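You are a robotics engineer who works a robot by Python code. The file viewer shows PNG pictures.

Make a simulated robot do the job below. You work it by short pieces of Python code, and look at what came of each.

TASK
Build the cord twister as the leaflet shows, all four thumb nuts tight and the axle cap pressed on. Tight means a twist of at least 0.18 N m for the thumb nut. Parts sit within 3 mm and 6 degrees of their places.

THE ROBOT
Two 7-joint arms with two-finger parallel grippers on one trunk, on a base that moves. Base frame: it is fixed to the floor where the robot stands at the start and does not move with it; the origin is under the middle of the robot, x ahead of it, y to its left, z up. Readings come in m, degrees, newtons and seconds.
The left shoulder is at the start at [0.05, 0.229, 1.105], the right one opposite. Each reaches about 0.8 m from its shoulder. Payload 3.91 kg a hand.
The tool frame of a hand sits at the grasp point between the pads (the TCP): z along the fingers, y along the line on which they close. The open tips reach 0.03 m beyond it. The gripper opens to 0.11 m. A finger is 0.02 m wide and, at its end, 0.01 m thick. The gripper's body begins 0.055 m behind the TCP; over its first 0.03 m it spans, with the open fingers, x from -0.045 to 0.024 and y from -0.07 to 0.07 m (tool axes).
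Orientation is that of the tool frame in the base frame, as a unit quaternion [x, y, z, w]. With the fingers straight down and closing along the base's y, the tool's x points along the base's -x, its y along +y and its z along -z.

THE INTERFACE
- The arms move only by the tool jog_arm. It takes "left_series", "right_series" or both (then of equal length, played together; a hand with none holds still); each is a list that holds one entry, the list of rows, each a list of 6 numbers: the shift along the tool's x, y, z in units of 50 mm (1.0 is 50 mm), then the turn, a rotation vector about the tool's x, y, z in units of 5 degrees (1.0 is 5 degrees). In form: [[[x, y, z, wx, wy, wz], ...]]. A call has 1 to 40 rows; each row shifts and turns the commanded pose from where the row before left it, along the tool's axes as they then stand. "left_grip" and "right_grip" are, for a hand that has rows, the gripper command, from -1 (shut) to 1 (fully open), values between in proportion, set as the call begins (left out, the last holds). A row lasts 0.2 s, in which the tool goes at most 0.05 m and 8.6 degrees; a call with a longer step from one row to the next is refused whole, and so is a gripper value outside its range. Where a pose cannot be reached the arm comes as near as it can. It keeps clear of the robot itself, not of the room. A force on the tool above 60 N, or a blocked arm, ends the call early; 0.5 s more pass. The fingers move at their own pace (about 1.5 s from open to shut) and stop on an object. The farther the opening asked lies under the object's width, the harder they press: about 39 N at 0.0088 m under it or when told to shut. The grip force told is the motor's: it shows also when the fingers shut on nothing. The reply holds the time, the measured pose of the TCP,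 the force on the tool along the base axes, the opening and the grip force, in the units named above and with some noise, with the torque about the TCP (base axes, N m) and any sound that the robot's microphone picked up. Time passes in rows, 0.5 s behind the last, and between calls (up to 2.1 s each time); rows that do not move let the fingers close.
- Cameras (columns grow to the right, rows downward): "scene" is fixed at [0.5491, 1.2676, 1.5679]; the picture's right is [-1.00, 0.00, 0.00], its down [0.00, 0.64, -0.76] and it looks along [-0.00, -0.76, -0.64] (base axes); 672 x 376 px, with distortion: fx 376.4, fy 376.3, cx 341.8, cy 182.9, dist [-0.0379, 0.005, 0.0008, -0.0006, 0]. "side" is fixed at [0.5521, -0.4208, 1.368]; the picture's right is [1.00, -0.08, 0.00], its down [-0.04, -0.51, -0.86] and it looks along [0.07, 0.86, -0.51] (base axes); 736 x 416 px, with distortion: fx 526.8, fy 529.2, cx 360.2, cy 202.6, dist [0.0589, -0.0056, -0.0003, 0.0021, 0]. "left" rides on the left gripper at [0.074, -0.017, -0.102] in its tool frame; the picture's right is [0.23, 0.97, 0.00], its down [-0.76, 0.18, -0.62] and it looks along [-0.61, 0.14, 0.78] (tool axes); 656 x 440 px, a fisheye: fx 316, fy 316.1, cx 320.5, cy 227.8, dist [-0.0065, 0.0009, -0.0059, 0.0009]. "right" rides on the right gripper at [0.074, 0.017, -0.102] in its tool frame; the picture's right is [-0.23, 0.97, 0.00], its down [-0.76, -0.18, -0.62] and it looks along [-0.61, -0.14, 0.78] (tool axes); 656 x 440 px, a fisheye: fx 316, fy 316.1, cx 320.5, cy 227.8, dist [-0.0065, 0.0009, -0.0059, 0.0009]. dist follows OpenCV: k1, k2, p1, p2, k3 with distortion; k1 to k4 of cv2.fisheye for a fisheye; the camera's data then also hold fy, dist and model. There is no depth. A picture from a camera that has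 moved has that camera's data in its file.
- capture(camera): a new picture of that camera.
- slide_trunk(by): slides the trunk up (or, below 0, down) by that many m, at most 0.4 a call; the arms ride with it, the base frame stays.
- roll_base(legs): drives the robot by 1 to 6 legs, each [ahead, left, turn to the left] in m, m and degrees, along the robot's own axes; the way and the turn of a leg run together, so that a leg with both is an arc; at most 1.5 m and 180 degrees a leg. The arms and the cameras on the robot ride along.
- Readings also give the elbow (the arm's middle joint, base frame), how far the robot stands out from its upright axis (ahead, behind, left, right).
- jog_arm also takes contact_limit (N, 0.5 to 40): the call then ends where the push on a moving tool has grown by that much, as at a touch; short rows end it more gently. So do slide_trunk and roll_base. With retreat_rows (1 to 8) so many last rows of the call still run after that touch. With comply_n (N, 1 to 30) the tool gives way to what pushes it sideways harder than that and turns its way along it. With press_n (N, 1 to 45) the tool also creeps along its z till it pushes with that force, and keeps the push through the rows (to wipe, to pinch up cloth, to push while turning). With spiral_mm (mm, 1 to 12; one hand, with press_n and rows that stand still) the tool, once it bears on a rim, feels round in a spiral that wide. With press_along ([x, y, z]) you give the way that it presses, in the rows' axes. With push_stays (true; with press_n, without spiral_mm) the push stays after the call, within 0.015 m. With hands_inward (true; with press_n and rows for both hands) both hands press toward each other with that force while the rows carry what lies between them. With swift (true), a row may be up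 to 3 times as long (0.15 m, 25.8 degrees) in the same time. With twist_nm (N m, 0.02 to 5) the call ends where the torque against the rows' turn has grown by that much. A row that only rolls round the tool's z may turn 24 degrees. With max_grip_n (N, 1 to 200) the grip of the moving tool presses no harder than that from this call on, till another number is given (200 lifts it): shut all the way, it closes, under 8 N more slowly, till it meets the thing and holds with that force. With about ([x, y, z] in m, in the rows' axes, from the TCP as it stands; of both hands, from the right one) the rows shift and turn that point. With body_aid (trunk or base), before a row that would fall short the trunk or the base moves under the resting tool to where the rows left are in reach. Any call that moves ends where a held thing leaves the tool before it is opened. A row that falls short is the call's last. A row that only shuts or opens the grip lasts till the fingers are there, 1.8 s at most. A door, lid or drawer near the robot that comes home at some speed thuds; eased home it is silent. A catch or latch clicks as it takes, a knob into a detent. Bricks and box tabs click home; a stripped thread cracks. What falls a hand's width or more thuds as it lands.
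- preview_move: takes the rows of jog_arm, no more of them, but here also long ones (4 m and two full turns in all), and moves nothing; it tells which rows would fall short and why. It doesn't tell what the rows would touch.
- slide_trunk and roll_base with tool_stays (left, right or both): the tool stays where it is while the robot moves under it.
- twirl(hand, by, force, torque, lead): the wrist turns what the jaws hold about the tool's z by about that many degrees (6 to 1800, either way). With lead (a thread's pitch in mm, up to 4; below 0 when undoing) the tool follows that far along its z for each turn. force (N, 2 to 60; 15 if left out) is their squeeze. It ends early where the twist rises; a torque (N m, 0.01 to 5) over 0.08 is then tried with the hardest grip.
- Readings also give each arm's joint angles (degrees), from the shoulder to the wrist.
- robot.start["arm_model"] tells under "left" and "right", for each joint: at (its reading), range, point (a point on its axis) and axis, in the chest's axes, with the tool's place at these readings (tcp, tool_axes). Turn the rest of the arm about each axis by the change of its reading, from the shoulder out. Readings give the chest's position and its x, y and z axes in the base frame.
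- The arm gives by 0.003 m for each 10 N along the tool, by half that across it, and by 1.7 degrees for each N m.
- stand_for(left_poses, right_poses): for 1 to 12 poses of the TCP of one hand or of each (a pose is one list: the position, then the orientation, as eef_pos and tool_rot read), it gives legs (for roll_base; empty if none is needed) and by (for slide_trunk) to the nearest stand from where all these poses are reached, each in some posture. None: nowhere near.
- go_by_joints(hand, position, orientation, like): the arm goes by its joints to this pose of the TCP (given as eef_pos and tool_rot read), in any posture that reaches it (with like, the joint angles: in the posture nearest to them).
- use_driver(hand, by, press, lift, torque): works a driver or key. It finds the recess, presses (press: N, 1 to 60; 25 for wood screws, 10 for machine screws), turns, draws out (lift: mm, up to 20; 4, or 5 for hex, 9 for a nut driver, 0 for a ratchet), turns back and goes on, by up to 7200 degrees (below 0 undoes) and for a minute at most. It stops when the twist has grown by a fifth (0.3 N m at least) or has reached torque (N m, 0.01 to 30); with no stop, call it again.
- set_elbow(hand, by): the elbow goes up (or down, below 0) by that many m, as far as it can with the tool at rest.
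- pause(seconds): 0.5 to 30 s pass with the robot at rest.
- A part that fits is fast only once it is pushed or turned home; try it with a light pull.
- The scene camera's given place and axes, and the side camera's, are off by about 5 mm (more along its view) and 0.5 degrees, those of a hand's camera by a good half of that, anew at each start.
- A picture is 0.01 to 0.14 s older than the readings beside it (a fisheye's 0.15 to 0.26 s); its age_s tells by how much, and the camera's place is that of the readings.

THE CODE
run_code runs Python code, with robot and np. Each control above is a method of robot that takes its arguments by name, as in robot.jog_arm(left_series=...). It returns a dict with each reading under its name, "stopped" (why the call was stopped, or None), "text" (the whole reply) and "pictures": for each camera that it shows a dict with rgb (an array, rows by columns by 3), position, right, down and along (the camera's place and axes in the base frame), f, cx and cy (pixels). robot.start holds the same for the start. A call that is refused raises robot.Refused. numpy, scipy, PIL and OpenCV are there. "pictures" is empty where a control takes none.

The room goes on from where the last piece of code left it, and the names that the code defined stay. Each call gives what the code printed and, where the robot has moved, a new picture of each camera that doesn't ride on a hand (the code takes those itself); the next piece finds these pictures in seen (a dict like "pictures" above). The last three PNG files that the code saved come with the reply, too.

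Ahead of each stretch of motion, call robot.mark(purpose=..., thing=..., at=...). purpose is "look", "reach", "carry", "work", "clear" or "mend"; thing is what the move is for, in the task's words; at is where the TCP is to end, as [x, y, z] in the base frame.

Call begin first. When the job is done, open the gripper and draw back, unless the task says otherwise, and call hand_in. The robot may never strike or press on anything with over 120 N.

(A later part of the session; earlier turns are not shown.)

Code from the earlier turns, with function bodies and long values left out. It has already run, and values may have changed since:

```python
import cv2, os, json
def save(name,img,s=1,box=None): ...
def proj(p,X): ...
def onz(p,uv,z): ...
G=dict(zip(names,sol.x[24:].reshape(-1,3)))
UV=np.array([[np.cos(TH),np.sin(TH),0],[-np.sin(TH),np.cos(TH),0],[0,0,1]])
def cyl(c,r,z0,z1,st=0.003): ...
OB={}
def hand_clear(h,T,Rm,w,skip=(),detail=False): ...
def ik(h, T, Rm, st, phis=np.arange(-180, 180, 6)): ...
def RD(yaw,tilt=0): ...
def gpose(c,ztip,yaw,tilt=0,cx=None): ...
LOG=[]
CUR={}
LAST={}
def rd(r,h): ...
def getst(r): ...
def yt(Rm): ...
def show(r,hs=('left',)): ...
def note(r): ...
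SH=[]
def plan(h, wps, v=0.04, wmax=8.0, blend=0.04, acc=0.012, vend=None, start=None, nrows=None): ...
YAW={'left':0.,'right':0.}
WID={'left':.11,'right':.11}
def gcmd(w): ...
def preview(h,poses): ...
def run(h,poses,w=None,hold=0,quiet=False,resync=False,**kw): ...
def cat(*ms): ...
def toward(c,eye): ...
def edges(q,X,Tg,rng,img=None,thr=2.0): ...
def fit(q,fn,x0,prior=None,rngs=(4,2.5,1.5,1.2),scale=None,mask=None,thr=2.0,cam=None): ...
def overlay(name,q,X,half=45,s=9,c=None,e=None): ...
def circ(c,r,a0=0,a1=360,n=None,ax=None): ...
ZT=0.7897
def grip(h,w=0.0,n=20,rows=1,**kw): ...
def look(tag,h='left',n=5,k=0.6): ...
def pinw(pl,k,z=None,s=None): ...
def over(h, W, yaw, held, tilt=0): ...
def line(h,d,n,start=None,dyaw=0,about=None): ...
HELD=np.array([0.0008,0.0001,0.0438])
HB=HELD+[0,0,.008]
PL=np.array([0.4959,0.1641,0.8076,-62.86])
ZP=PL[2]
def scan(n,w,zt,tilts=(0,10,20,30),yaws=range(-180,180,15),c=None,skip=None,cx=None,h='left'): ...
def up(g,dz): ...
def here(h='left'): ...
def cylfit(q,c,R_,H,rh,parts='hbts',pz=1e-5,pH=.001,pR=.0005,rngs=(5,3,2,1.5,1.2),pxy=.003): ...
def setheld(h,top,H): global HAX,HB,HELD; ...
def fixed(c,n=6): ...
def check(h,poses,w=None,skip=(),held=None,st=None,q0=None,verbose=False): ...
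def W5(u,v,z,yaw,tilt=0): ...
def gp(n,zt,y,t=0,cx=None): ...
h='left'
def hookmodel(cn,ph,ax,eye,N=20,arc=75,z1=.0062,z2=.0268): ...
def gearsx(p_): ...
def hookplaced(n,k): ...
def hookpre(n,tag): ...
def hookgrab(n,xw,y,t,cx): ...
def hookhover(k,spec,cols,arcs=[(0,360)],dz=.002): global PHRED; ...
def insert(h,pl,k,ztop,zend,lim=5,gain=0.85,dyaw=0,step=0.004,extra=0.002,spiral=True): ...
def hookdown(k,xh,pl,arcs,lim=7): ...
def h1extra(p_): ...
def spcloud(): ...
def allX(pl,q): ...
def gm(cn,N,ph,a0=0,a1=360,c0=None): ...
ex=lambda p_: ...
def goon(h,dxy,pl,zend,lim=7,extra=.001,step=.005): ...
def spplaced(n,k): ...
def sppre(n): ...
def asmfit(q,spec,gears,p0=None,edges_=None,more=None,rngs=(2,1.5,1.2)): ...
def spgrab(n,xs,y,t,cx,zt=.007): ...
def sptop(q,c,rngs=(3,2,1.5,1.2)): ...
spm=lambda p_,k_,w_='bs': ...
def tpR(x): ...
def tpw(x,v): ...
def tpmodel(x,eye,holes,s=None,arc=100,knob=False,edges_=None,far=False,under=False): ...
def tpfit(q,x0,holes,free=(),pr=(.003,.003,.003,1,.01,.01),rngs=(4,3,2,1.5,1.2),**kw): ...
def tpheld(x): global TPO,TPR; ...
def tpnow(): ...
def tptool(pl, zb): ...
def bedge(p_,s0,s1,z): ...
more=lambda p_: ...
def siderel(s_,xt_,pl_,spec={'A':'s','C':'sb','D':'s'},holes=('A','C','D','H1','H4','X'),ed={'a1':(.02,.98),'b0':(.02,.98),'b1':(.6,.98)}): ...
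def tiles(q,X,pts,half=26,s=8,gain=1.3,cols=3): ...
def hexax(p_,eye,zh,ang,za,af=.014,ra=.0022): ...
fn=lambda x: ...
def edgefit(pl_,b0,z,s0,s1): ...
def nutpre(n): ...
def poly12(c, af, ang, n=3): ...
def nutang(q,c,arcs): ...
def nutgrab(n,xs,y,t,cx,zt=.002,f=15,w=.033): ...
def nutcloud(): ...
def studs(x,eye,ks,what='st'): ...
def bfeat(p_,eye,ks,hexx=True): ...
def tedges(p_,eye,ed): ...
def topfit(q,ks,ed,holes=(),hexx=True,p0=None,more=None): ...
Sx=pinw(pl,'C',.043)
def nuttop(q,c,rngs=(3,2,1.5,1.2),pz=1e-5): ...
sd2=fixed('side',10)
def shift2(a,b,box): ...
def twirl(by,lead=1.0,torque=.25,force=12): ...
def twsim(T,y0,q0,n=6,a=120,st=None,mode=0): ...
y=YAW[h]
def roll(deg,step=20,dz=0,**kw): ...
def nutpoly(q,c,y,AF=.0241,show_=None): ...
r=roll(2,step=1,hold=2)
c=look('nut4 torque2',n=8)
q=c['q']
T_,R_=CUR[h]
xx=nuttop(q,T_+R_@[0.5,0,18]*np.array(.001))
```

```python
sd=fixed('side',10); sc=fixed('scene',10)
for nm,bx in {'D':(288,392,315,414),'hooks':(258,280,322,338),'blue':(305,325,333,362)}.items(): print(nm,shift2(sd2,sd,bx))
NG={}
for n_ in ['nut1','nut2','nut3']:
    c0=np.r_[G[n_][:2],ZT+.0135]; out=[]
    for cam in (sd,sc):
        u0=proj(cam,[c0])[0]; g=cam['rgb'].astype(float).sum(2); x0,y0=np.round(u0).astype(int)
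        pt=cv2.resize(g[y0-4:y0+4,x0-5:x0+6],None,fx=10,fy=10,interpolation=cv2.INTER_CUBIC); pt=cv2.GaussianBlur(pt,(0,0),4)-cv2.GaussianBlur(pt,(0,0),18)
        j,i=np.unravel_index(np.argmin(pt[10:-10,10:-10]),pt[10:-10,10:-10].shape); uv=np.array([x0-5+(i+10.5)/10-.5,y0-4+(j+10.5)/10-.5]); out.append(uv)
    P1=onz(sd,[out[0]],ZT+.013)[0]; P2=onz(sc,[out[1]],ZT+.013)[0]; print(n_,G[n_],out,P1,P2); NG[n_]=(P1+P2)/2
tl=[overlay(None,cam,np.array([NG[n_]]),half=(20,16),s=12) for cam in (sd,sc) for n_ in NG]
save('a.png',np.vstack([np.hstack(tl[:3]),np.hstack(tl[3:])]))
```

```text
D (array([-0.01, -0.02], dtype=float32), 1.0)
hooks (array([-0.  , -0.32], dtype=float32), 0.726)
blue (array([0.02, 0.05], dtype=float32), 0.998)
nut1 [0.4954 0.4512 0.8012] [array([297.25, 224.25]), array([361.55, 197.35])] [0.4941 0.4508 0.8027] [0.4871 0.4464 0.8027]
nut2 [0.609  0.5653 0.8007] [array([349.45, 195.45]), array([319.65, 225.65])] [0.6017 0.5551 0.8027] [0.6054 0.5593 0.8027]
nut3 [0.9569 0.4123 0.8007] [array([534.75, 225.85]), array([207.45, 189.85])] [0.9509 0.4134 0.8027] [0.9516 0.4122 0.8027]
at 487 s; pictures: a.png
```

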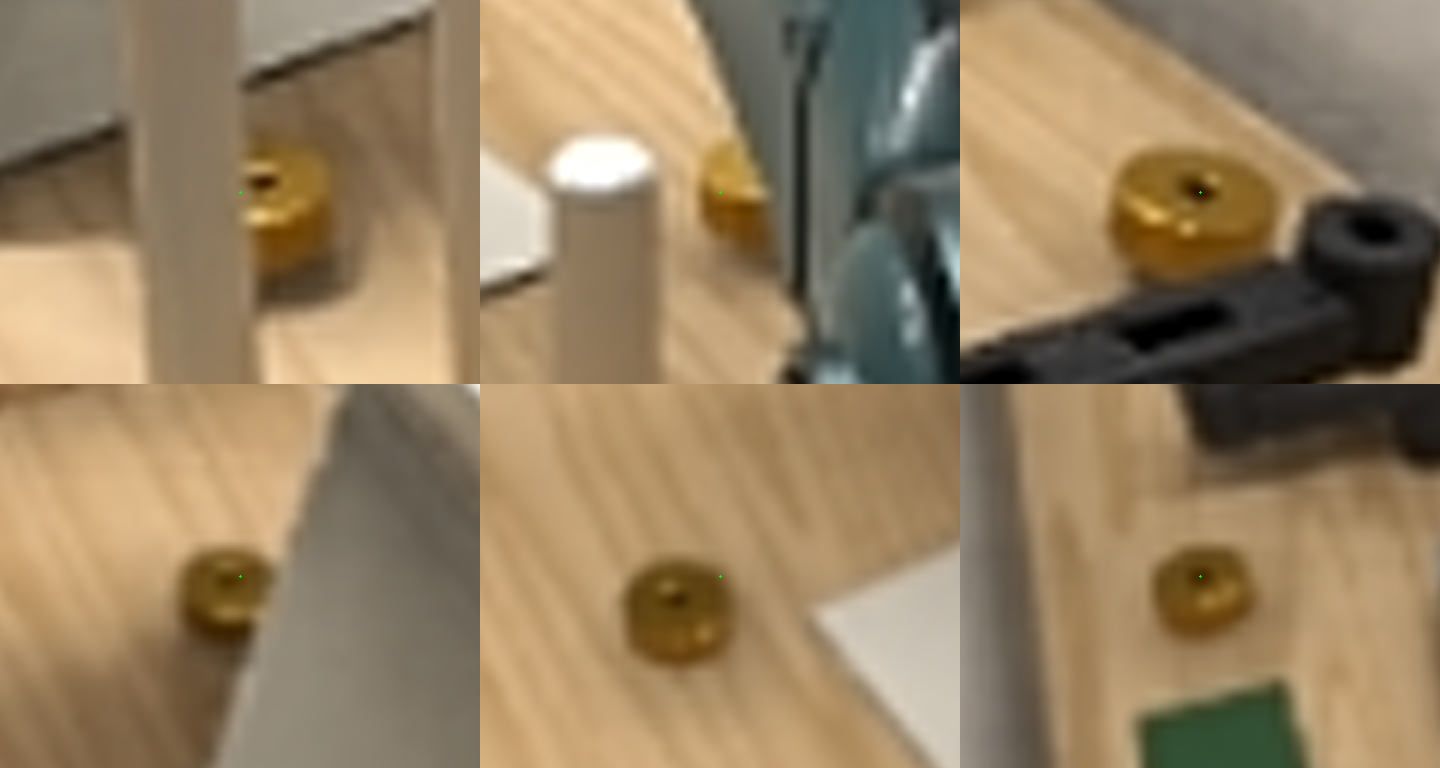

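```python
NH=.0138
G['nut3']=np.r_[.9512,.4128,ZT+NH]; G['nut2']=np.r_[.6133,.5650,ZT+NH]; G['nut1']=np.r_[.494,.451,ZT+NH]
for n_ in ('nut1','nut2','nut3'): OB[n_]=cyl(G[n_][:2],.0125,ZT,ZT+NH)
OB['nutC']=cyl(pinw(PL,'C',0)[:2],.0125,ZP+.031,ZP+.045)
scan('nut3',.033,.002,tilts=(0,10,15,20,25,30),yaws=range(-60,61,10),cx=.002)
st=getst(LAST)
for t in (0,10,15,20,25,30):
    row=[]
    for y in range(-60,61,10):
        T_,R_=gpose(G['nut3'],ZT+.002,y,t,.002); k=ik(h,T_,R_,st,np.array([90.])); row.append('  --' if k is None else '%4d'%k['q'][0,0,3])
    print(' q4 tilt %2d'%t,' '.join(row))
print(UV@G['nut3'])
```

```text
nut3       -60  -50  -40  -30  -20  -10    0   10   20   30   40   50   60
  tilt  0   -8  -11  -11  -10   -7   -4   -5   -5   -5   -5   -5   -4   -6
  tilt 10   -5   -5   -2    1    6   10   11   14   17   14   12   11    7
  tilt 15   -4   -2    1    6   11   18   20   22   26   23   20   18   13
  tilt 20   -3    0    5   10   17   25   28   31   35   32   29   26   19
  tilt 25   -1    3    8   15   23   25   28   32   37   34   29   26   23
  tilt 30    0    5   12   20   23   26   29   33   37   34   30   26   24
 q4 tilt  0   --   --   --   --   --   --   --   --   --   --   --   --   --
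 q4 tilt 10   --   --   --   --   --   --   --   --   --   --   --   --   --
 q4 tilt 15   --   --   --   --   --   --   --   --   --   --   --   --   --
 q4 tilt 20   --   --   --   --   --   --   --   --   --   --   --   --   --
 q4 tilt 25   --   --   --   --   --   --   --   --   --   --   --   --   --
 q4 tilt 30   --   --   --   --   14   26   29   29   26   13   --   --   --
[1.0362 0.0373 0.8035]
at 487 s; pictures: none, as the robot has not moved
```

```python
g=gp('nut3',.002,3,30,.004); h0=here()
for via in ([W5(.9,-.05,.93,-70,15)],[W5(.85,-.08,.93,-90,10)]):
    wps=[up(h0,.04)]+via+[up(g,.07),up(g,.03)]
    pp=plan(h,wps,v=.035,blend=.03)
    q1=check(h,pp,.034,skip=('nutC','pinC','top','nut3'),verbose=False)
check(h,plan(h,[g],start=pp[-1][:2]),.034,skip=('nut3',),q0=q1)
check(h,pp,.034,skip=('nutC','pinC','top','nut3'),verbose=True)
print(UV@CUR[h][0])
```

```text
rows 31 hand [('frame', (13, 30)), ('wall', (112, 20))] arm 4 mm @26 joint 6 margin 20 @3 short 0.1 maxstep 8 end q [ 36.  58. -28.  38.  54. -49.  22.]
rows 31 hand [('frame', (13, 30)), ('wall', (135, 19))] arm 2 mm @25 joint 6 margin 20 @3 short 0.1 maxstep 7 end q [ 35.  58. -27.  38.  53. -49.  21.]
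rows 4 hand [('frame', (9, 2))] arm 10 mm @3 joint 4 margin 27 @3 short 0.0 maxstep 4 end q [ 38.  53. -27.  29.  53. -44.  16.]
rows 31 hand [('frame', (13, 30)), ('wall', (135, 19))] arm 2 mm @25 joint 6 margin 20 @3 short 0.1 maxstep 7 end q [ 35.  58. -27.  38.  53. -49.  21.]
[[  50.   41.  -58.   88.   61.  -91. -122.   55.]
 [  51.   42.  -57.   89.   63.  -93. -120.   57.]
 [  51.   44.  -55.   90.   64.  -95. -116.   57.]
 [  51.   45.  -53.   88.   65.  -95. -111.   57.]
 [  50.   47.  -52.   87.   66.  -95. -106.   58.]
 [  50.   48.  -50.   86.   67.  -95. -101.   59.]
 [  49.   50.  -48.   84.   68.  -95.  -97.   60.]
 [  48.   51.  -47.   82.   68.  -94.  -92.   62.]
 [  48.   52.  -45.   80.   69.  -94.  -88.   65.]
 [  47.   53.  -44.   78.   70.  -93.  -83.   62.]
 [  47.   54.  -42.   76.   70.  -92.  -79.   57.]
 [  46.   55.  -41.   74.   71.  -92.  -74.   53.]
 [  46.   56.  -39.   71.   71.  -91.  -70.   50.]
 [  46.   56.  -38.   69.   71.  -90.  -65.   48.]
 [  46.   57.  -37.   67.   72.  -89.  -60.   46.]
 [  46.   58.  -36.   64.   72.  -87.  -56.   44.]
 [  45.   58.  -34.   62.   72.  -86.  -51.   41.]
 [  44.   59.  -33.   61.   72.  -83.  -46.   36.]
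 [  42.   61.  -31.   60.   73.  -81.  -41.   29.]
 [  40.   62.  -29.   59.   73.  -78.  -36.   22.]
 [  38.   63.  -28.   58.   74.  -74.  -30.   17.]
 [  36.   64.  -27.   58.   73.  -71.  -24.   12.]
 [  34.   64.  -26.   57.   73.  -68.  -18.    8.]
 [  32.   65.  -25.   56.   71.  -65.  -12.    5.]
 [  31.   65.  -25.   55.   69.  -62.   -5.    3.]
 [  31.   65.  -24.   54.   67.  -59.    2.    2.]
 [  31.   65.  -25.   52.   63.  -57.   10.    2.]
 [  32.   64.  -25.   49.   59.  -55.   17.    4.]
 [  34.   61.  -26.   44.   54.  -53.   23.    9.]
 [  35.   59.  -27.   40.   53.  -50.   22.   15.]
 [  35.   58.  -27.   38.   53.  -49.   21.   18.]]
[ 0.5946 -0.1717  0.8704]
at 487 s; pictures: none, as the robot has not moved
```

```python
print(g, gpose(G['nut3'],ZT+.002,3,30,.004)[0])
for yy in (-5,3,10,18):
    g_=gp('nut3',.002,yy,30,.004); print(yy,[hand_clear(h,g_[:3]+[0,0,dz],RD(yy,30),.034,('nut3',),True)[0] for dz in (0,.01,.02,.03,.05)])
print(G['nut3'],np.sort(np.linalg.norm(OB['frame']-G['nut3'],axis=1))[:5],OB['frame'][:,2].max()-ZT)
```

```text
[ 0.9397  0.4122  0.8227  3.     30.    ] [0.9397 0.4122 0.8227]
-5 [(0.011, 'frame'), (0.0116, 'frame'), (0.0118, 'frame'), (0.0116, 'frame'), (0.0217, 'frame')]
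3 [(0.0092, 'frame'), (0.0101, 'frame'), (0.0128, 'frame'), (0.0128, 'frame'), (0.0202, 'frame')]
10 [(0.0081, 'frame'), (0.0089, 'frame'), (0.0121, 'frame'), (0.0138, 'frame'), (0.0189, 'frame')]
18 [(0.0073, 'frame'), (0.0076, 'frame'), (0.009, 'frame'), (0.0142, 'frame'), (0.018, 'frame')]
[0.9512 0.4128 0.8035] [0.0412 0.0412 0.0413 0.0413 0.0415] 0.041300000000000114
at 487 s; pictures: none, as the robot has not moved
```

```python
def qphi(ph,pose=None):
    k=ik(h,*(CUR[h] if pose is None else pose),getst(LAST),np.array([float(ph)])); i=np.argmin(np.abs(k['q'][:,0]-LAST['left_joint angles']).sum(1)); return k['q'][i,0],k['el'][0]
g=gp('nut3',.002,-5,30,.004)
wps=[up(h0,.04),W5(.85,-.08,.93,-90,10),up(g,.07),up(g,.03)]
pp=plan(h,wps,v=.035,blend=.03)
for ph in (100,90,80,70):
    q0,el=qphi(ph); print(ph,el-LAST['left_elbow'])
    q1=check(h,pp,.034,skip=('nutC','pinC','top','nut3'),q0=q0)
    check(h,plan(h,[g],start=pp[-1][:2]),.034,skip=('nut3',),q0=q1)
```

```text
100 [0.0189 0.0009 0.0396]
rows 30 hand [('frame', (12, 29)), ('tray', (129, 19)), ('wall', (143, 18))] arm 27 mm @28 joint 6 margin 28 @3 short 0.1 maxstep 8 end q [ 45.  64. -58.  37.  80. -40.  12.]
rows 4 hand [('frame', (11, 2))] arm 28 mm @0 joint 4 margin 25 @3 short 0.0 maxstep 4 end q [ 45.  58. -56.  27.  83. -38.   5.]
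90 [ 0.0295 -0.0048  0.0716]
rows 30 hand [('frame', (12, 29)), ('tray', (129, 19)), ('wall', (143, 18))] arm 43 mm @29 joint 6 margin 35 @3 short 0.1 maxstep 8 end q [ 55.  66. -80.  37.  94. -36.  12.]
rows 4 hand [('frame', (11, 2))] arm 35 mm @3 joint 4 margin 25 @3 short 0.0 maxstep 4 end q [ 51.  60. -78.  27.  99. -34.   5.]
80 [ 0.036  -0.0148  0.1036]
rows 30 hand [('frame', (12, 29)), ('tray', (129, 19)), ('wall', (143, 18))] arm 58 mm @29 joint 4 margin 35 @29 short 0.1 maxstep 8 end q [  64.   66. -100.   37.  106.  -32.   11.]
rows 4 hand [('frame', (11, 2))] arm 39 mm @3 joint 4 margin 25 @3 short 0.0 maxstep 4 end q [ 58.  60. -96.  27. 113. -31.   3.]
70 [ 0.0383 -0.029   0.1346]
rows 30 hand [('frame', (12, 29)), ('tray', (129, 19)), ('wall', (143, 18))] arm 71 mm @29 joint 3 margin 26 @27 short 0.1 maxstep 8 end q [  72.   65. -118.   37.  119.  -28.    8.]
rows 4 hand [('frame', (11, 2))] arm 42 mm @3 joint 4 margin 25 @3 short 0.0 maxstep 4 end q [  63.   59. -112.   27.  127.  -28.    0.]
at 487 s; pictures: none, as the robot has not moved
```

```python
h0=here()
robot.mark(purpose='clear',thing='thumb nut',at=[float(v) for v in up(h0,.035)[:3]])
P0_=(*CUR[h],YAW[h])
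r=run(h,[P0_]*2+plan(h,[up(h0,.035)],v=.02,acc=.01),w=.034)
robot.mark(purpose='reach',thing='thumb nut',at=[float(v) for v in g[:3]])
r=note(robot.set_elbow(hand=h,by=0.09)); show(r)
wps=[W5(.85,-.08,.93,-90,10),up(g,.07),up(g,.03)]
pp=plan(h,wps,v=.035,blend=.03); q1=check(h,pp,.034,skip=('nutC','pinC','top','nut3')); preview(h,pp)
sd=fixed('side',8); overlay('a.png',sd,np.array([Sx]),half=(40,35),s=12);
```

```text
t488.6 l [0.6156 0.0587 0.9052] ytr [154.1   0.3   0.1] err [-0.7  1.6 -0.2] F [-0.5, -0.1, -0.2] M [0.0, 0.05, -0.04] w 0.0338 0.0 q [51.8, 42.1, -57.2, 90.1, 63.0, -94.5, -121.5] phi 113.0 stop: None
   >> left joints allow a turn about the tool's z of: [50.0, -310.0]
   >> stops so far: 1
t490.0 l [0.6158 0.0584 0.9051] ytr [154.1   0.3   0.1] err [-0.5  1.3 -0.3] F [-1.0, -0.6, 0.6] M [-0.01, -0.01, 0.0] w 0.0338 0.1 q [76.6, 46.8, -93.6, 90.1, 80.9, -76.8, -115.7] phi 87.0 stop: None
   >> stops so far: 1
rows 29 hand [('frame', (12, 28)), ('blue', (69, 0)), ('wall', (133, 18))] arm 50 mm @28 joint 4 margin 35 @28 short 0.1 maxstep 8 end q [ 59.  66. -89.  37.  99. -34.  12.]
preview: every row is in reach
at 490 s; pictures: scene, side, a.png
```

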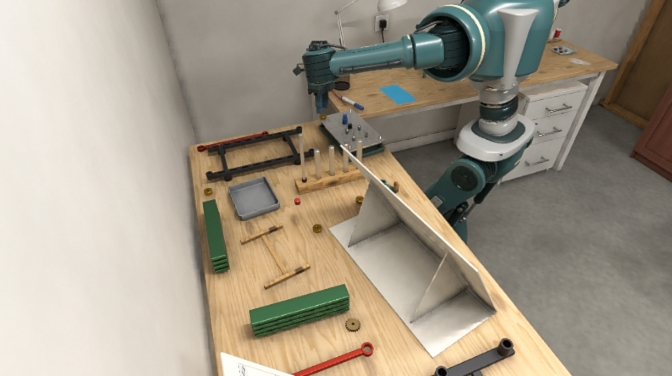

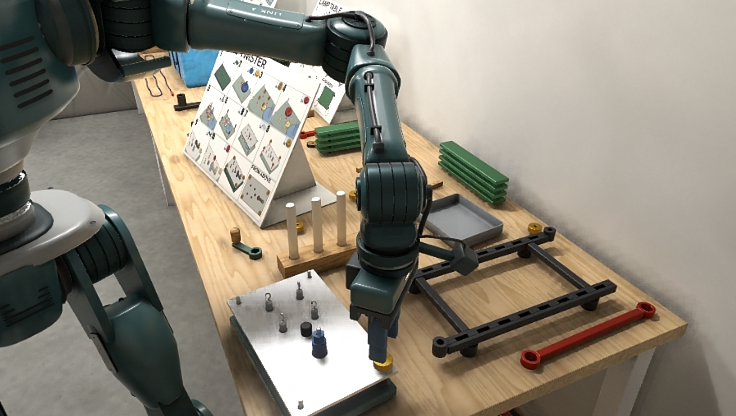

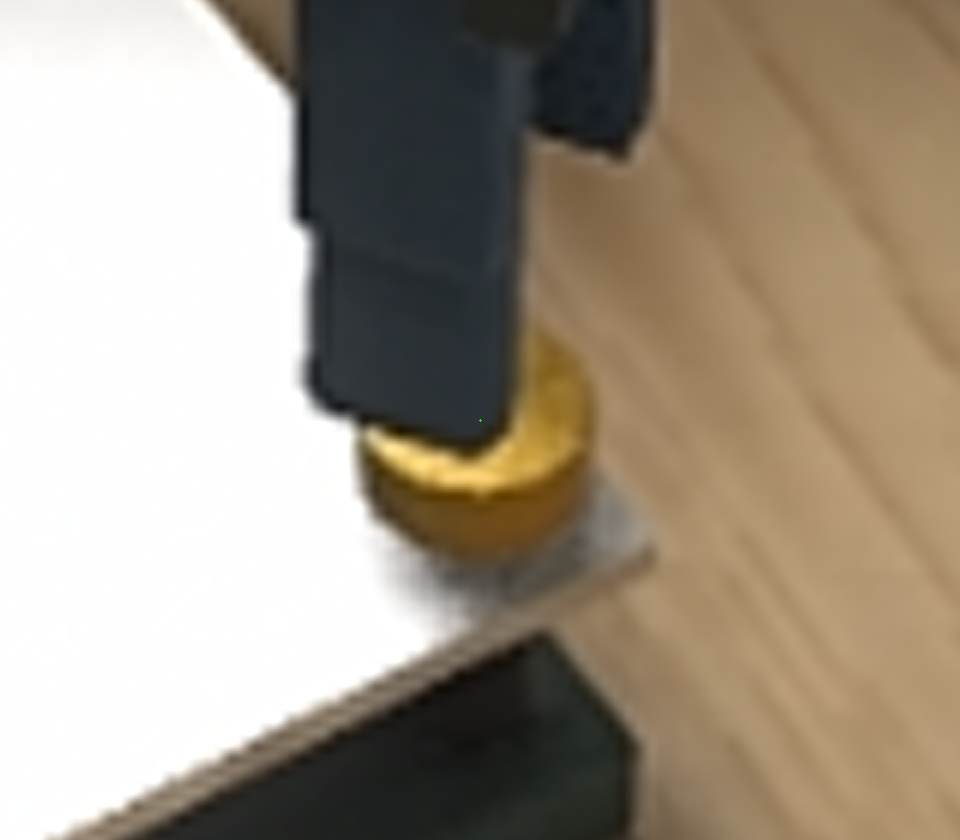

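```python
r=run(h,pp,hold=2)
def nutpre(n):
    a=look('pre '+n,n=8); q=a['q']; cc=np.r_[G[n][:2],ZT+NH]
    xs=cylfit(q,cc,.0123,.0098,.0032,parts='ht',pz=1e-5,pR=.0003,rngs=(8,5,3,2,1.5)); xs=cylfit(q,xs[:3],.0123,.0098,.0032,parts='ht',pz=1e-5,pR=.0003,rngs=(2,1.5,1.2))
    overlay('a.png',q,cylfit.X,half=(90,75),s=6); return a,xs
a,xs=nutpre('nut3'); print((xs[:3]-G['nut3'])*1000)
overlay('b.png',a['q'],OB['frame'][::3],half=(328,220),s=1.6,c=(328,220));
```

```text
t496.3 l [0.9423 0.4114 0.85  ] ytr [-5.7 30.2 -0.3] err [ 2.6 -2.4 -2.7] F [-0.4, -0.7, 0.4] M [-0.01, -0.01, -0.02] w 0.0338 0.0 q [57.0, 64.3, -85.2, 33.7, 99.3, -34.6, 8.8] phi 71.0 stop: None
   >> left joints allow a turn about the tool's z of: [180.0, -160.0]
   >> stops so far: 1
cyl [0.954  0.4123 0.8035] R,H,rh [12.19  9.8   3.13] rms 0.11 46
cyl [0.954  0.4123 0.8035] R,H,rh [12.2   9.8   3.13] rms 0.11 46
[ 2.7955 -0.4891  0.    ]
at 496 s; pictures: scene, side, a.png, b.png
```

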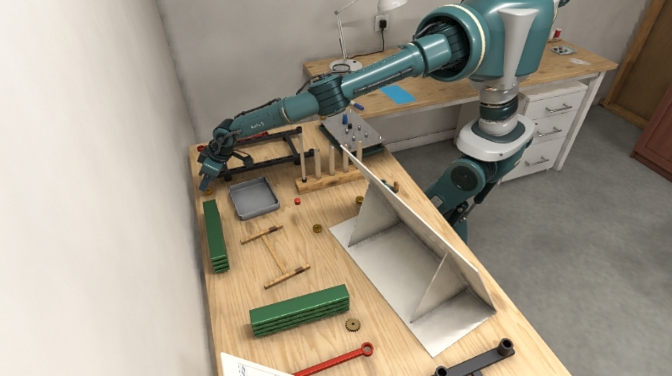

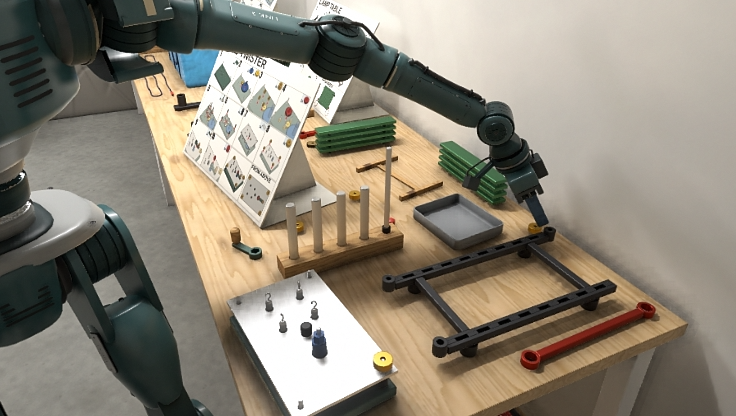

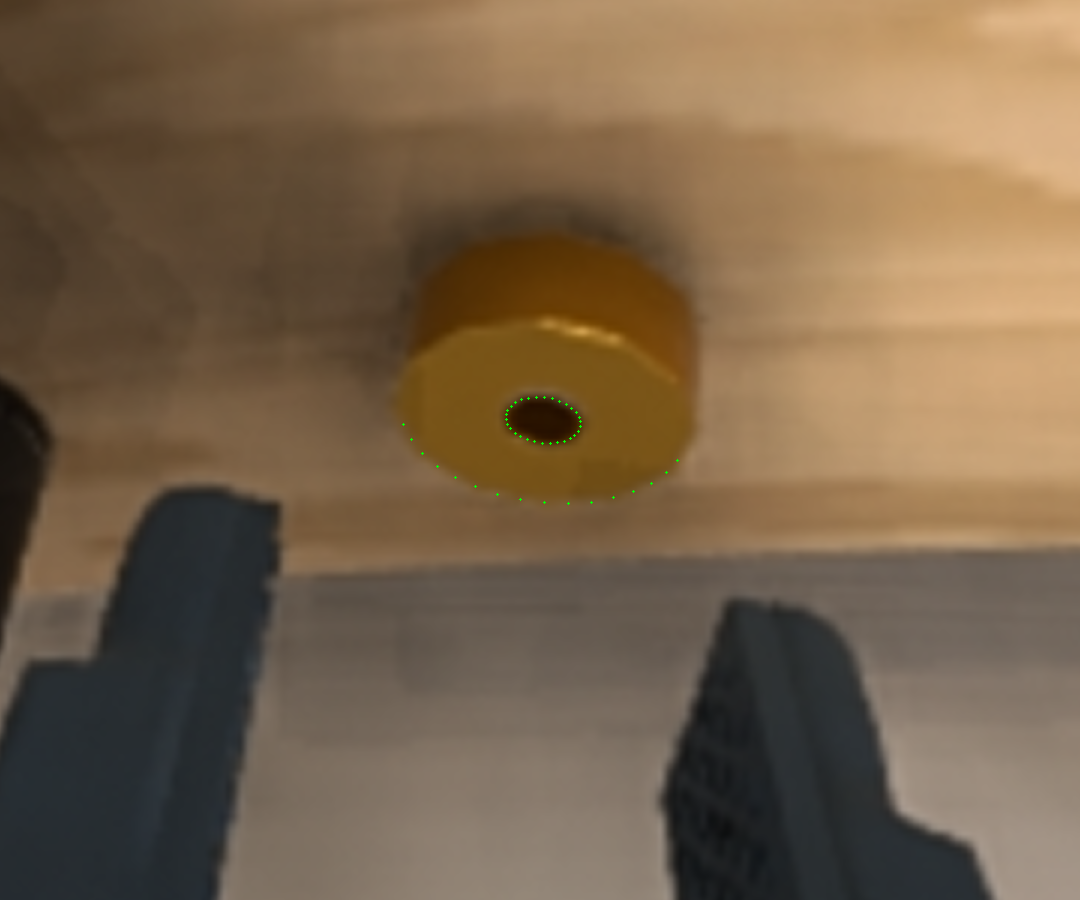

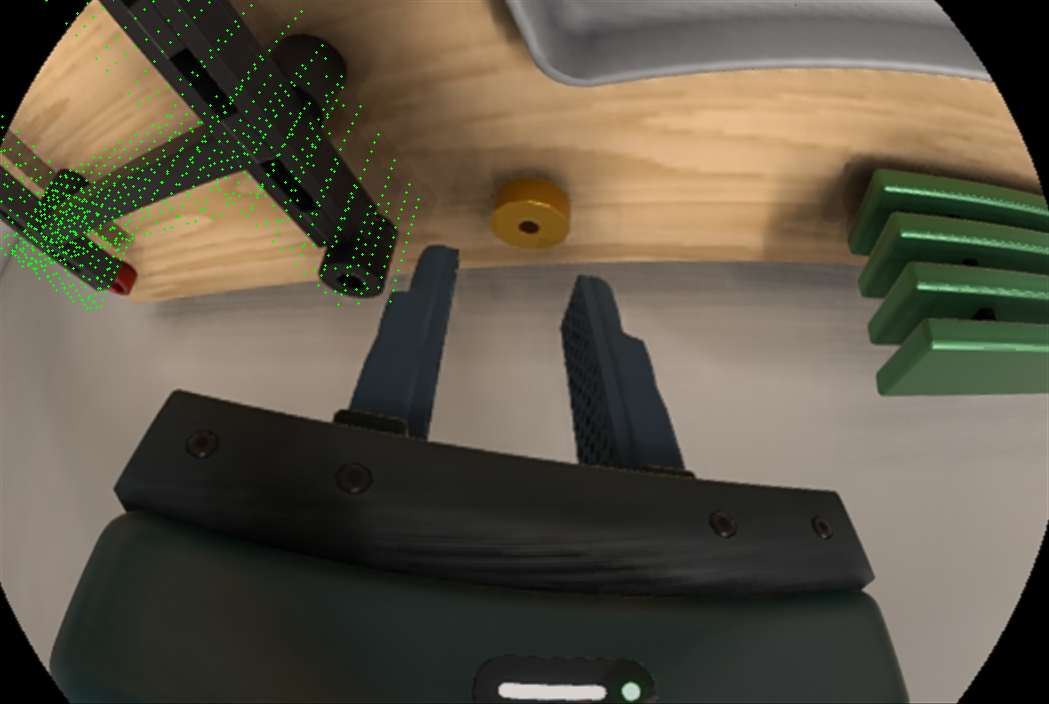

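```python
G['nut3']=np.r_[.9533,.4123,ZT+NH]; g=gp('nut3',.002,-5.5,30,.004)
r=run(h,plan(h,[g],v=.012,acc=.005),w=.034,contact_limit=4)
if not r['stopped']: grip(h,0,15,4)
b=look('grip nut3',n=10); q=b['q']
xs=cylfit(q,G['nut3'],.0123,.0098,.0032,parts='ht',pz=1e-5,pR=.0003,rngs=(5,3,2,1.5))
overlay('a.png',q,cylfit.X,half=(60,55),s=8);
```

```text
t498.1 l [0.9425 0.4143 0.8234] ytr [-5.5 29.6  0.3] err [0.7 0.9 0.7] F [0.0, 1.0, -0.2] M [-0.03, -0.01, -0.02] w 0.0338 0.1 q [53.6, 57.7, -81.2, 22.3, 104.2, -34.6, -0.1] phi 70.0 stop: None
   >> left joints allow a turn about the tool's z of: [170.0, -170.0]
   >> stops so far: 1
t499.7 l [0.9425 0.4146 0.8236] ytr [-5.5 29.6  0.2] err [0.7 1.2 0.9] F [0.2, -0.9, -0.6] M [-0.01, -0.03, 0.02] w 0.0239 14.6 q [53.6, 57.7, -81.2, 22.4, 104.2, -34.6, -0.2] phi 70.0 stop: None
   >> left joints allow a turn about the tool's z of: [170.0, -170.0]
   >> stops so far: 1
cyl [0.9541 0.4129 0.8035] R,H,rh [12.43  9.8   3.2 ] rms 0.11 46
at 500 s; pictures: scene, side, a.png
```

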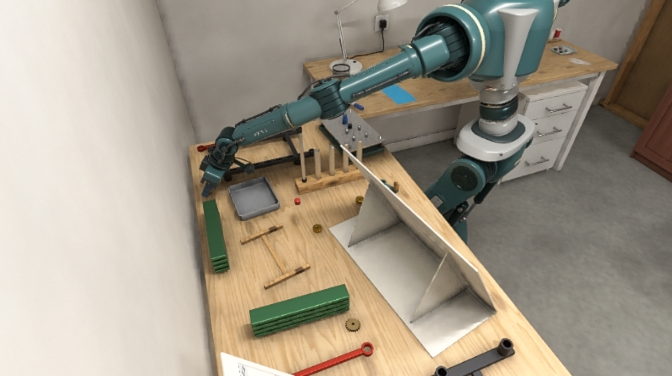

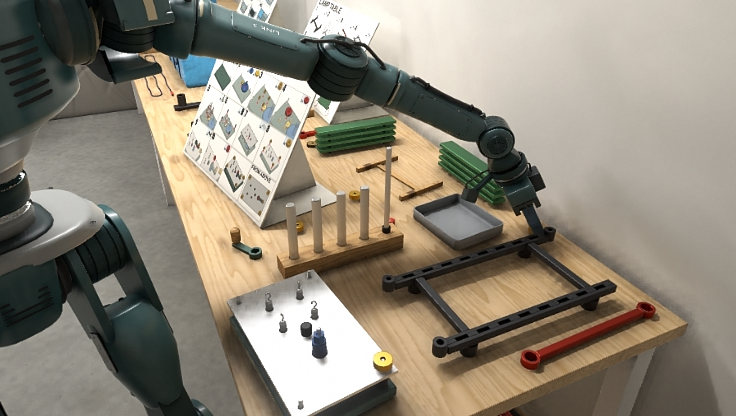

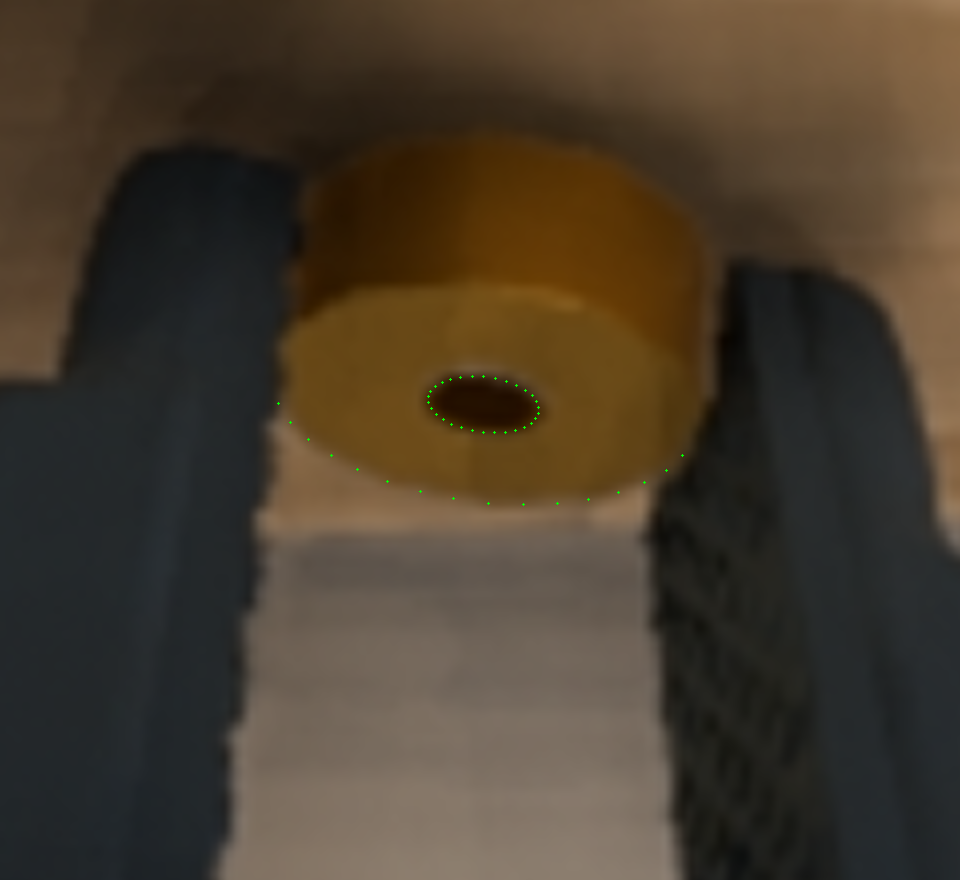

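```python
setheld(h,xs,NH); print(HELD*1000,HB*1000,HAX); del OB['nut3']; Bn3=b
Sd=pinw(PL,'D',.043); print(Sd,UV@Sd)
def nutcloud():
    Rm=CUR[h][1]; Z=HAX; X_=np.cross([0,1,0],Z); X_/=np.linalg.norm(X_); Y_=np.cross(Z,X_)
    return np.vstack([cyl([0,0],.0125,-.0138,0),circ([0,0,-.0138],.004)[0]])@np.array([X_,Y_,Z])+HELD
NC=nutcloud(); t3=yt(CUR[h][1])[1]; h0=here()
for yD in (-5,-30,-60,-90,-120):
    e=over(h,Sd+[0,0,.008],yD,HB,t3)
    wps=[up(h0,.07),W5(.82,-.1,.94,(yD-5)/2*.6,t3),up(e,.05),e]
    pp=plan(h,wps,v=.035,blend=.03); print(yD); q1=check(h,pp,.024,skip=('top','pinD'))
```

```text
[-0.7752  0.1331 23.4474] [ 6.0752  0.112  35.427 ] [-0.4964  0.0015 -0.8681]
[0.5127 0.0042 0.8506] [ 0.4789 -0.1832  0.8506]
-5
rows 24 hand [('frame', (15, 0)), ('pinX', (44, 19)), ('blue', (53, 23)), ('nutC', (62, 16))] arm 43 mm @0 joint 6 margin 14 @20 short 0.0 maxstep 12 end q [ 67.  28. -94. 106.  41. -97. 122.]
-30
rows 23 hand [('frame', (15, 0)), ('blue', (47, 22)), ('pinX', (48, 18)), ('nutC', (64, 15))] arm 43 mm @0 joint 4 margin 25 @18 short 0.0 maxstep 12 end q [ 67.  36. -96. 114.  35. -85. 100.]
-60
rows 23 hand [('frame', (15, 0)), ('blue', (44, 22)), ('pinX', (56, 18)), ('nutC', (82, 14))] arm 43 mm @0 joint 4 margin 22 @19 short 0.0 maxstep 12 end q [ 66.  47. -95. 118.  36. -65.  69.]
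-90
rows 23 hand [('frame', (15, 0)), ('pinX', (50, 22)), ('blue', (56, 21))] arm 43 mm @0 joint 4 margin 26 @0 short 0.0 maxstep 12 end q [ 67.  53. -94. 113.  55. -48.  26.]
-120
rows 24 hand [('frame', (15, 0)), ('pinX', (47, 18)), ('blue', (56, 22))] arm 42 mm @0 joint 4 margin 25 @0 short 0.0 maxstep 11 end q [ 68.  52. -92. 103.  86. -47. -28.]
at 500 s; pictures: none, as the robot has not moved
```

```python
e=over(h,Sd+[0,0,.008],-30,HB,t3)
pp=plan(h,[up(h0,.07),W5(.82,-.1,.94,-12,t3),up(e,.05),e],v=.035,blend=.03,vend=.006); check(h,pp,.024,skip=('top','pinD'),held=NC); preview(h,pp)
robot.mark(purpose='carry',thing='thumb nut',at=[float(v) for v in e[:3]-[0,0,.016]])
r=run(h,pp,hold=3)
c=look('nut3 over D',n=10); q=c['q']; save('a.png',cv2.resize(q['rgb'],None,fx=1.7,fy=1.7,interpolation=cv2.INTER_CUBIC))
```

```text
rows 25 hand [('frame', (15, 0)), ('blue', (47, 24)), ('pinX', (49, 19)), ('nutC', (65, 15))] arm 43 mm @0 joint 4 margin 25 @19 short 0.0 maxstep 12 end q [ 66.  36. -96. 114.  35. -85. 100.]
  held [28 28 30 36 40 46 53 62 76 88 83 80 77 77 76 66 55 55 49 54 64 65 64 64 64]
preview: every row is in reach
t505.4 l [0.5027 0.0081 0.8938] ytr [-30.   29.5  -0. ] err [ 0.7 -2.1  1.4] F [-0.5, 0.1, -0.5] M [-0.01, 0.01, -0.03] w 0.0239 14.7 q [68.9, 36.4, -97.9, 113.9, 36.2, -83.4, 101.2] phi 93.0 stop: None
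   >> left joints allow a turn about the tool's z of: [300.0, -140.0]
   >> stops so far: 1
at 505 s; pictures: scene, side, a.png
```

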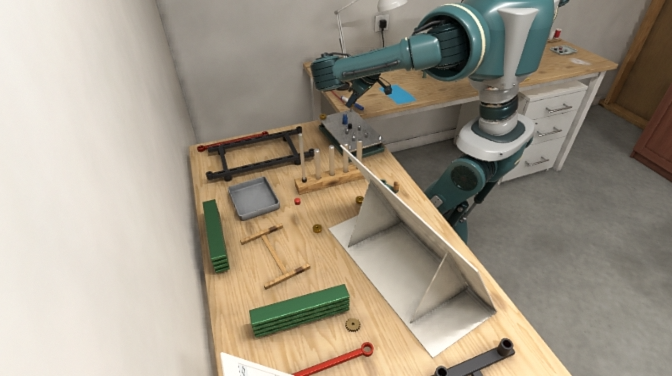

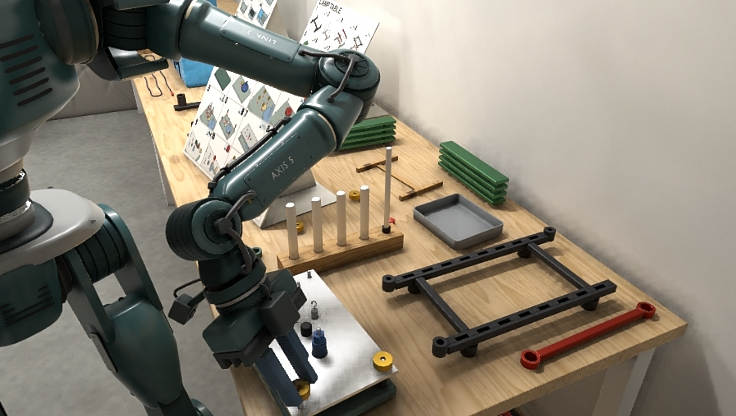

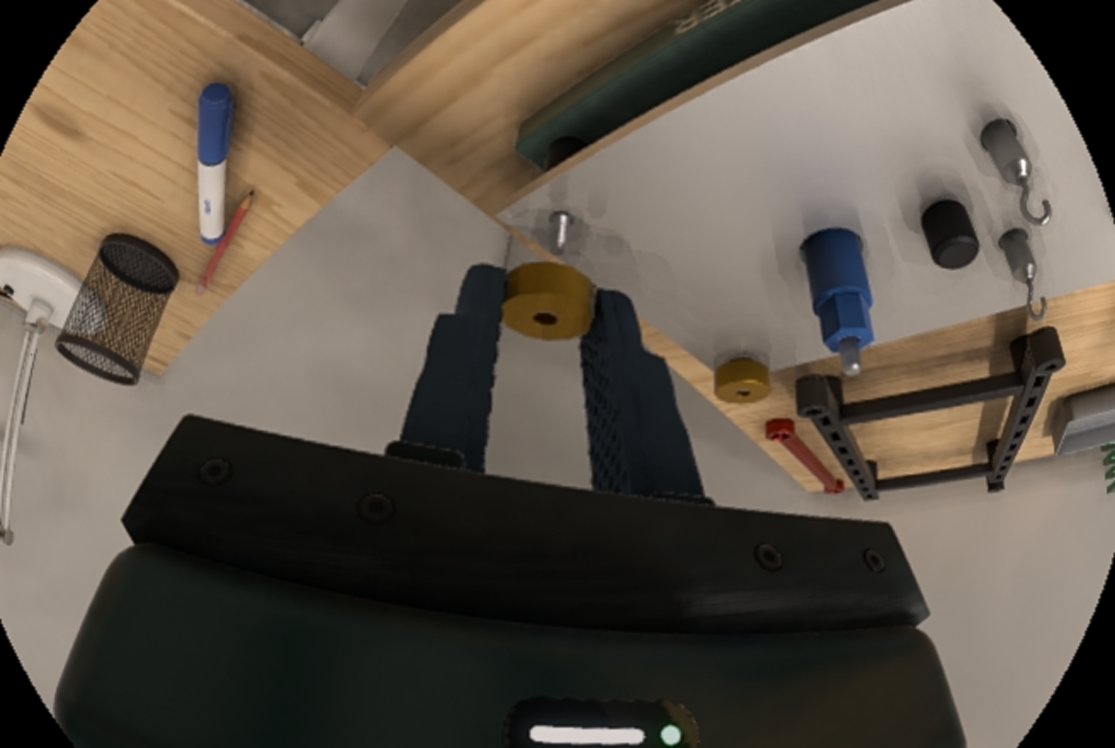

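```python
ED={'b0':(.45,.97),'a1':(.45,.78),'b1':(.35,.8)}
pl=topfit(q,['D'],ED)
def prism(c,af,a0,hh,eye,n=4,top=180,bot=65,rh=.0032):
    ms=[]; an0=toward(c,eye)
    for zz,half,mid in ((-.0002,top,an0+180),(-hh,bot,an0)):
        P,Tg=poly12([c[0],c[1],c[2]+zz],af,a0,n); an=np.repeat(a0+30*np.arange(12),n); kp=np.abs((an-mid+180)%360-180)<=half
        if half>90: kp&=(np.abs((an-mid+180)%360-180)<=65)|(np.abs((an-mid+180)%360-180)>=125)
        ms.append((P[kp],Tg[kp]))
    if rh: ms.append(circ([c[0],c[1],c[2]-.0003],rh,n=20))
    return cat(*ms)
def prismfit(q,c,af=.0241,hh=.0098,pz=1e-5,paf=.0005,phh=.0005,top=180,rngs=(3,2,1.5,1.2)):
    best=None; eye=q['position']
    for a0 in np.arange(0,30,2.5):
        c0=np.array(c[:3]); an0=toward(c0,eye)
        def fn(x):
            ms=[]
            for zz,mid,half in ((-.0002,an0+180,65),(-.0002,an0,55 if top>90 else -1),(-x[4],an0,65)):
                P,Tg=poly12([x[0],x[1],x[2]+zz],x[3],a0,4); an=np.repeat(a0+30*np.arange(12),4); kp=np.abs((an-mid+180)%360-180)<=half
                if kp.any(): ms.append((P[kp],Tg[kp]))
            ms.append(circ([x[0],x[1],x[2]-.0003],x[5],n=20)); return cat(*ms)
        x=fit(q,fn,[*c0,af,hh,.0032],prior=[.003,.003,pz,paf,phh,.0003],rngs=rngs,thr=1.2)
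        e_,nr,w=edges(q,*fn(x),1.2,thr=1.2); r_=((proj(q,fn(x)[0])-e_)*nr).sum(1); sc_=np.mean(np.minimum(r_[w>0]**2,.3))
        if best is None or sc_<best[0]: best=(sc_,a0,x,fn(x)[0])
    prismfit.X=best[3]; print('prism',best[2][:3],(best[2][3:]*1000).round(2),'a0',best[1],'rms',round(best[0]**.5,3)); return best[2]
cn=CUR[h][0]+CUR[h][1]@HELD; print(cn)
xn=prismfit(q,cn); X1=prismfit.X
print('stud-nut',(pinw(pl,'D',.043)-xn[:3])*1000)
xc=prismfit(q,pinw(pl,'C',.045),pz=.003,paf=.0001); X2=prismfit.X; print('nutC vs stud',(xc[:3]-pinw(pl,'C',0))*1000)
for p in SH[-12:]:
    if p['tag'] in ('nut4 on C 3','nut4 centred','nut4 after 720','nut4 after 2'):
        T_,R_=p['cur']; print(p['tag'],end=' '); x_=prismfit(p['q'],T_+R_@np.array([.001,0,.0174])); 
overlay('a.png',q,np.r_[X1,X2,tedges(pl,q['position'],ED)[0],bfeat(pl,q['position'],['D'])[0]],half=(130,75),s=5,c=(400,175));
```

```text
plate [0.4955 0.1651 0.8071] -63.05 {} sd [0.12 0.06 0.06] 0.06 rms 0.24 125
[0.5132 0.0032 0.8728]
prism [0.5128 0.0034 0.8728] [24.44 10.2   3.08] a0 27.5 rms 0.269
stud-nut [ -1.0227   1.6441 -22.7649]
prism [0.6124 0.0578 0.8534] [24.14  9.86  2.8 ] a0 17.5 rms 0.322
nutC vs stud [-2.7897  0.1386 46.2966]
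nut4 on C 3 prism [0.616  0.0561 0.857 ] [24.66  9.33  3.16] a0 27.5 rms 0.249
nut4 centred prism [0.6148 0.0574 0.857 ] [24.66  9.25  3.18] a0 25.0 rms 0.283
nut4 after 720 prism [0.6152 0.0565 0.8542] [24.85  9.1   3.18] a0 27.5 rms 0.217
nut4 after 2 prism [0.6151 0.0572 0.8526] [24.39 11.27  3.12] a0 7.5 rms 0.328
at 505 s; pictures: a.png
```

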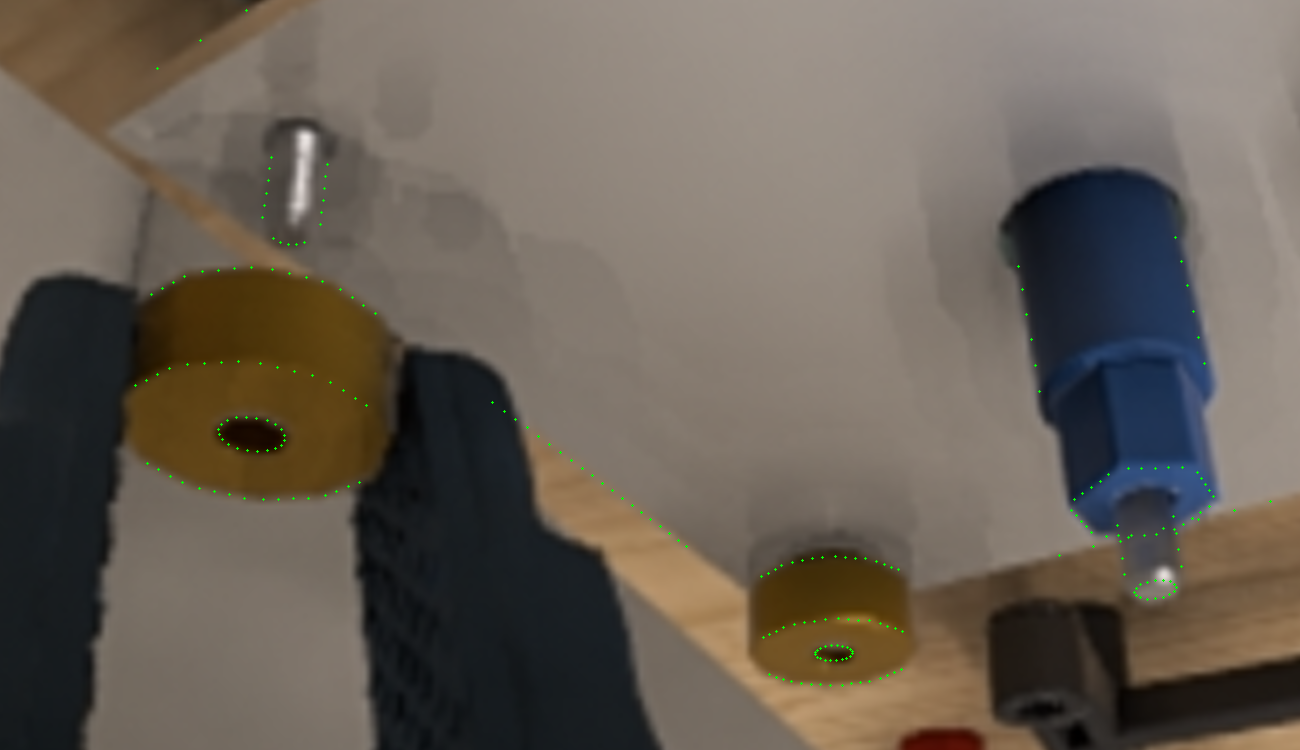

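```python
sd=fixed('side',16)
dW=PL[:3]-pl[:3]  # hand-frame to fixed-frame offset near here
Sd_=pinw(pl,'D',.043); off=pinw(PL,'D',.043)-Sd_
cw=xn[:3]+off
X=np.r_[circ(cw,.0125,n=36)[0],circ(cw,.0032,n=12)[0],circ(cw-[0,0,.01],.0125,n=36)[0],circ(pinw(PL,'D',.031),.0035,n=12)[0],circ(pinw(PL,'D',.043),.0024,n=8)[0]]
t1=overlay(None,sd,X,half=(24,24),s=14,c=proj(sd,[cw-[0,0,.012]])[0])
cc=pinw(PL,'C',.045); X=np.r_[circ(cc,.0125,n=36)[0],circ(cc,.0032,n=12)[0],circ(cc-[0,0,.01],.0125,n=36)[0]]
t2=overlay(None,sd,X,half=(24,24),s=14)
save('a.png',np.clip(np.hstack([t1,t2]).astype(float)**.8*3.03,0,255).astype(np.uint8))
```

```text
at 505 s; pictures: a.png
```

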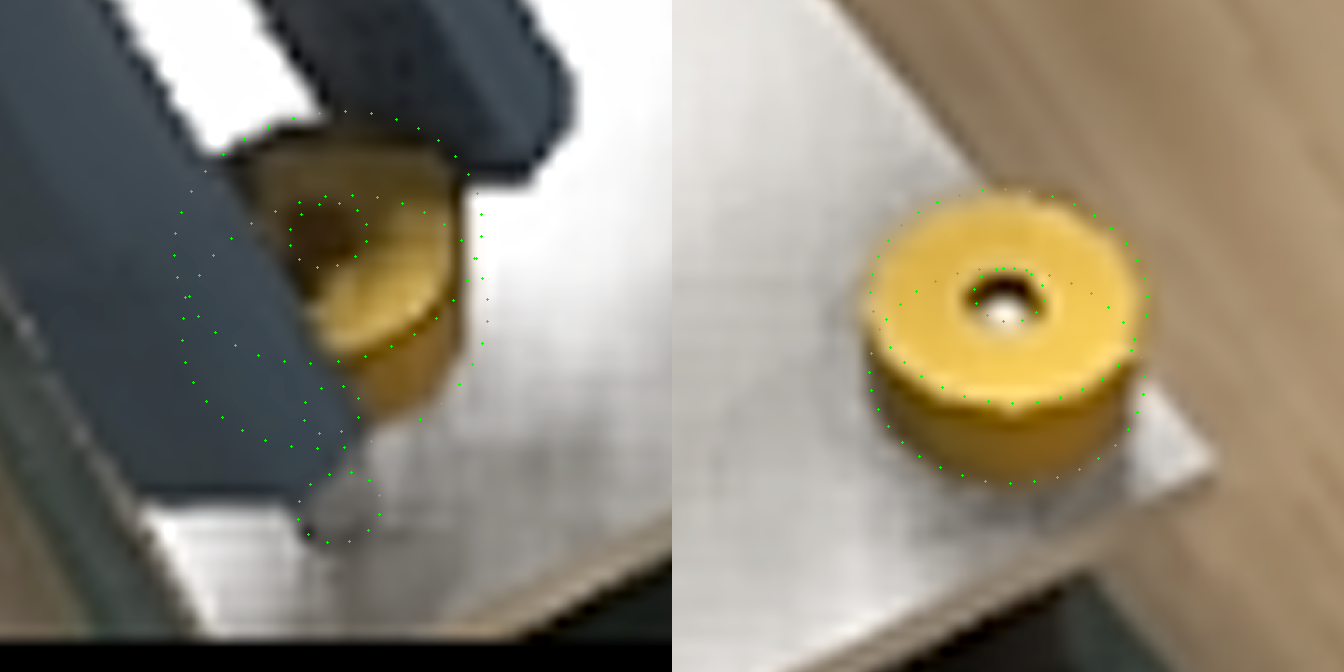

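```python
NH=.014
setheld(h,xn[:3]+[-.00045,.00025,.0002],NH)
def nutdown(pl,k,lim=4):
    S_=pinw(pl,k,.043); T,Rm=CUR[h]; d=S_-(T+Rm@HB); print('offset',(d*1000).round(2))
    p=line(h,[d[0],d[1],min(d[2]+.004,0)],2); p+=line(h,[0,0,-.003],1,p[-1]); p+=line(h,[0,0,-.003],2,p[-1]); p+=line(h,[0,0,-.009],3,p[-1])
    r=run(h,p,contact_limit=lim); left=((CUR[h][0]+CUR[h][1]@HB)[2]-pl[2])*1000; print('bottom at %.1f'%left); return left
left=nutdown(pl,'D')
c=look('nut3 on D',n=10); q=c['q']
pl2=topfit(q,[],ED); xn=prismfit(q,CUR[h][0]+CUR[h][1]@HELD); print('stud-nut',(pinw(pl2,'D',.043)-xn[:3])*1000)
overlay('a.png',q,prismfit.X,half=(60,55),s=7);
```

```text
offset [-0.57  1.39 -8.96]
t507.7 l [0.5036 0.0104 0.8768] ytr [-30.2  29.5   0. ] err [ 1.6 -0.2  3.9] F [0.3, 0.0, -0.5] M [-0.03, 0.0, -0.02] w 0.0239 14.3 q [66.9, 36.0, -98.6, 112.2, 34.1, -81.9, 101.4] phi 94.0 stop: stopped in row 8 (left hand): the force on the tool changed by as much as was asked; the commanded pose now lies on the row's line, as far along as the tool got
   >> left joints allow a turn about the tool's z of: [310.0, -140.0]
   >> stops so far: 1
   >> stopped in row 8 (left hand): the force on the tool changed by as much as was asked; the commanded pose now lies on the row's line, as far along as the tool got
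bottom at 35.9
plate [0.4967 0.1648 0.8081] -63.24 {} sd [0.1  0.06 0.05] 0.06 rms 0.23 105
prism [0.5129 0.0044 0.8571] [24.34  9.9   2.99] a0 2.5 rms 0.3
stud-nut [-0.4167  0.3287 -6.027 ]
at 508 s; pictures: scene, side, a.png
```

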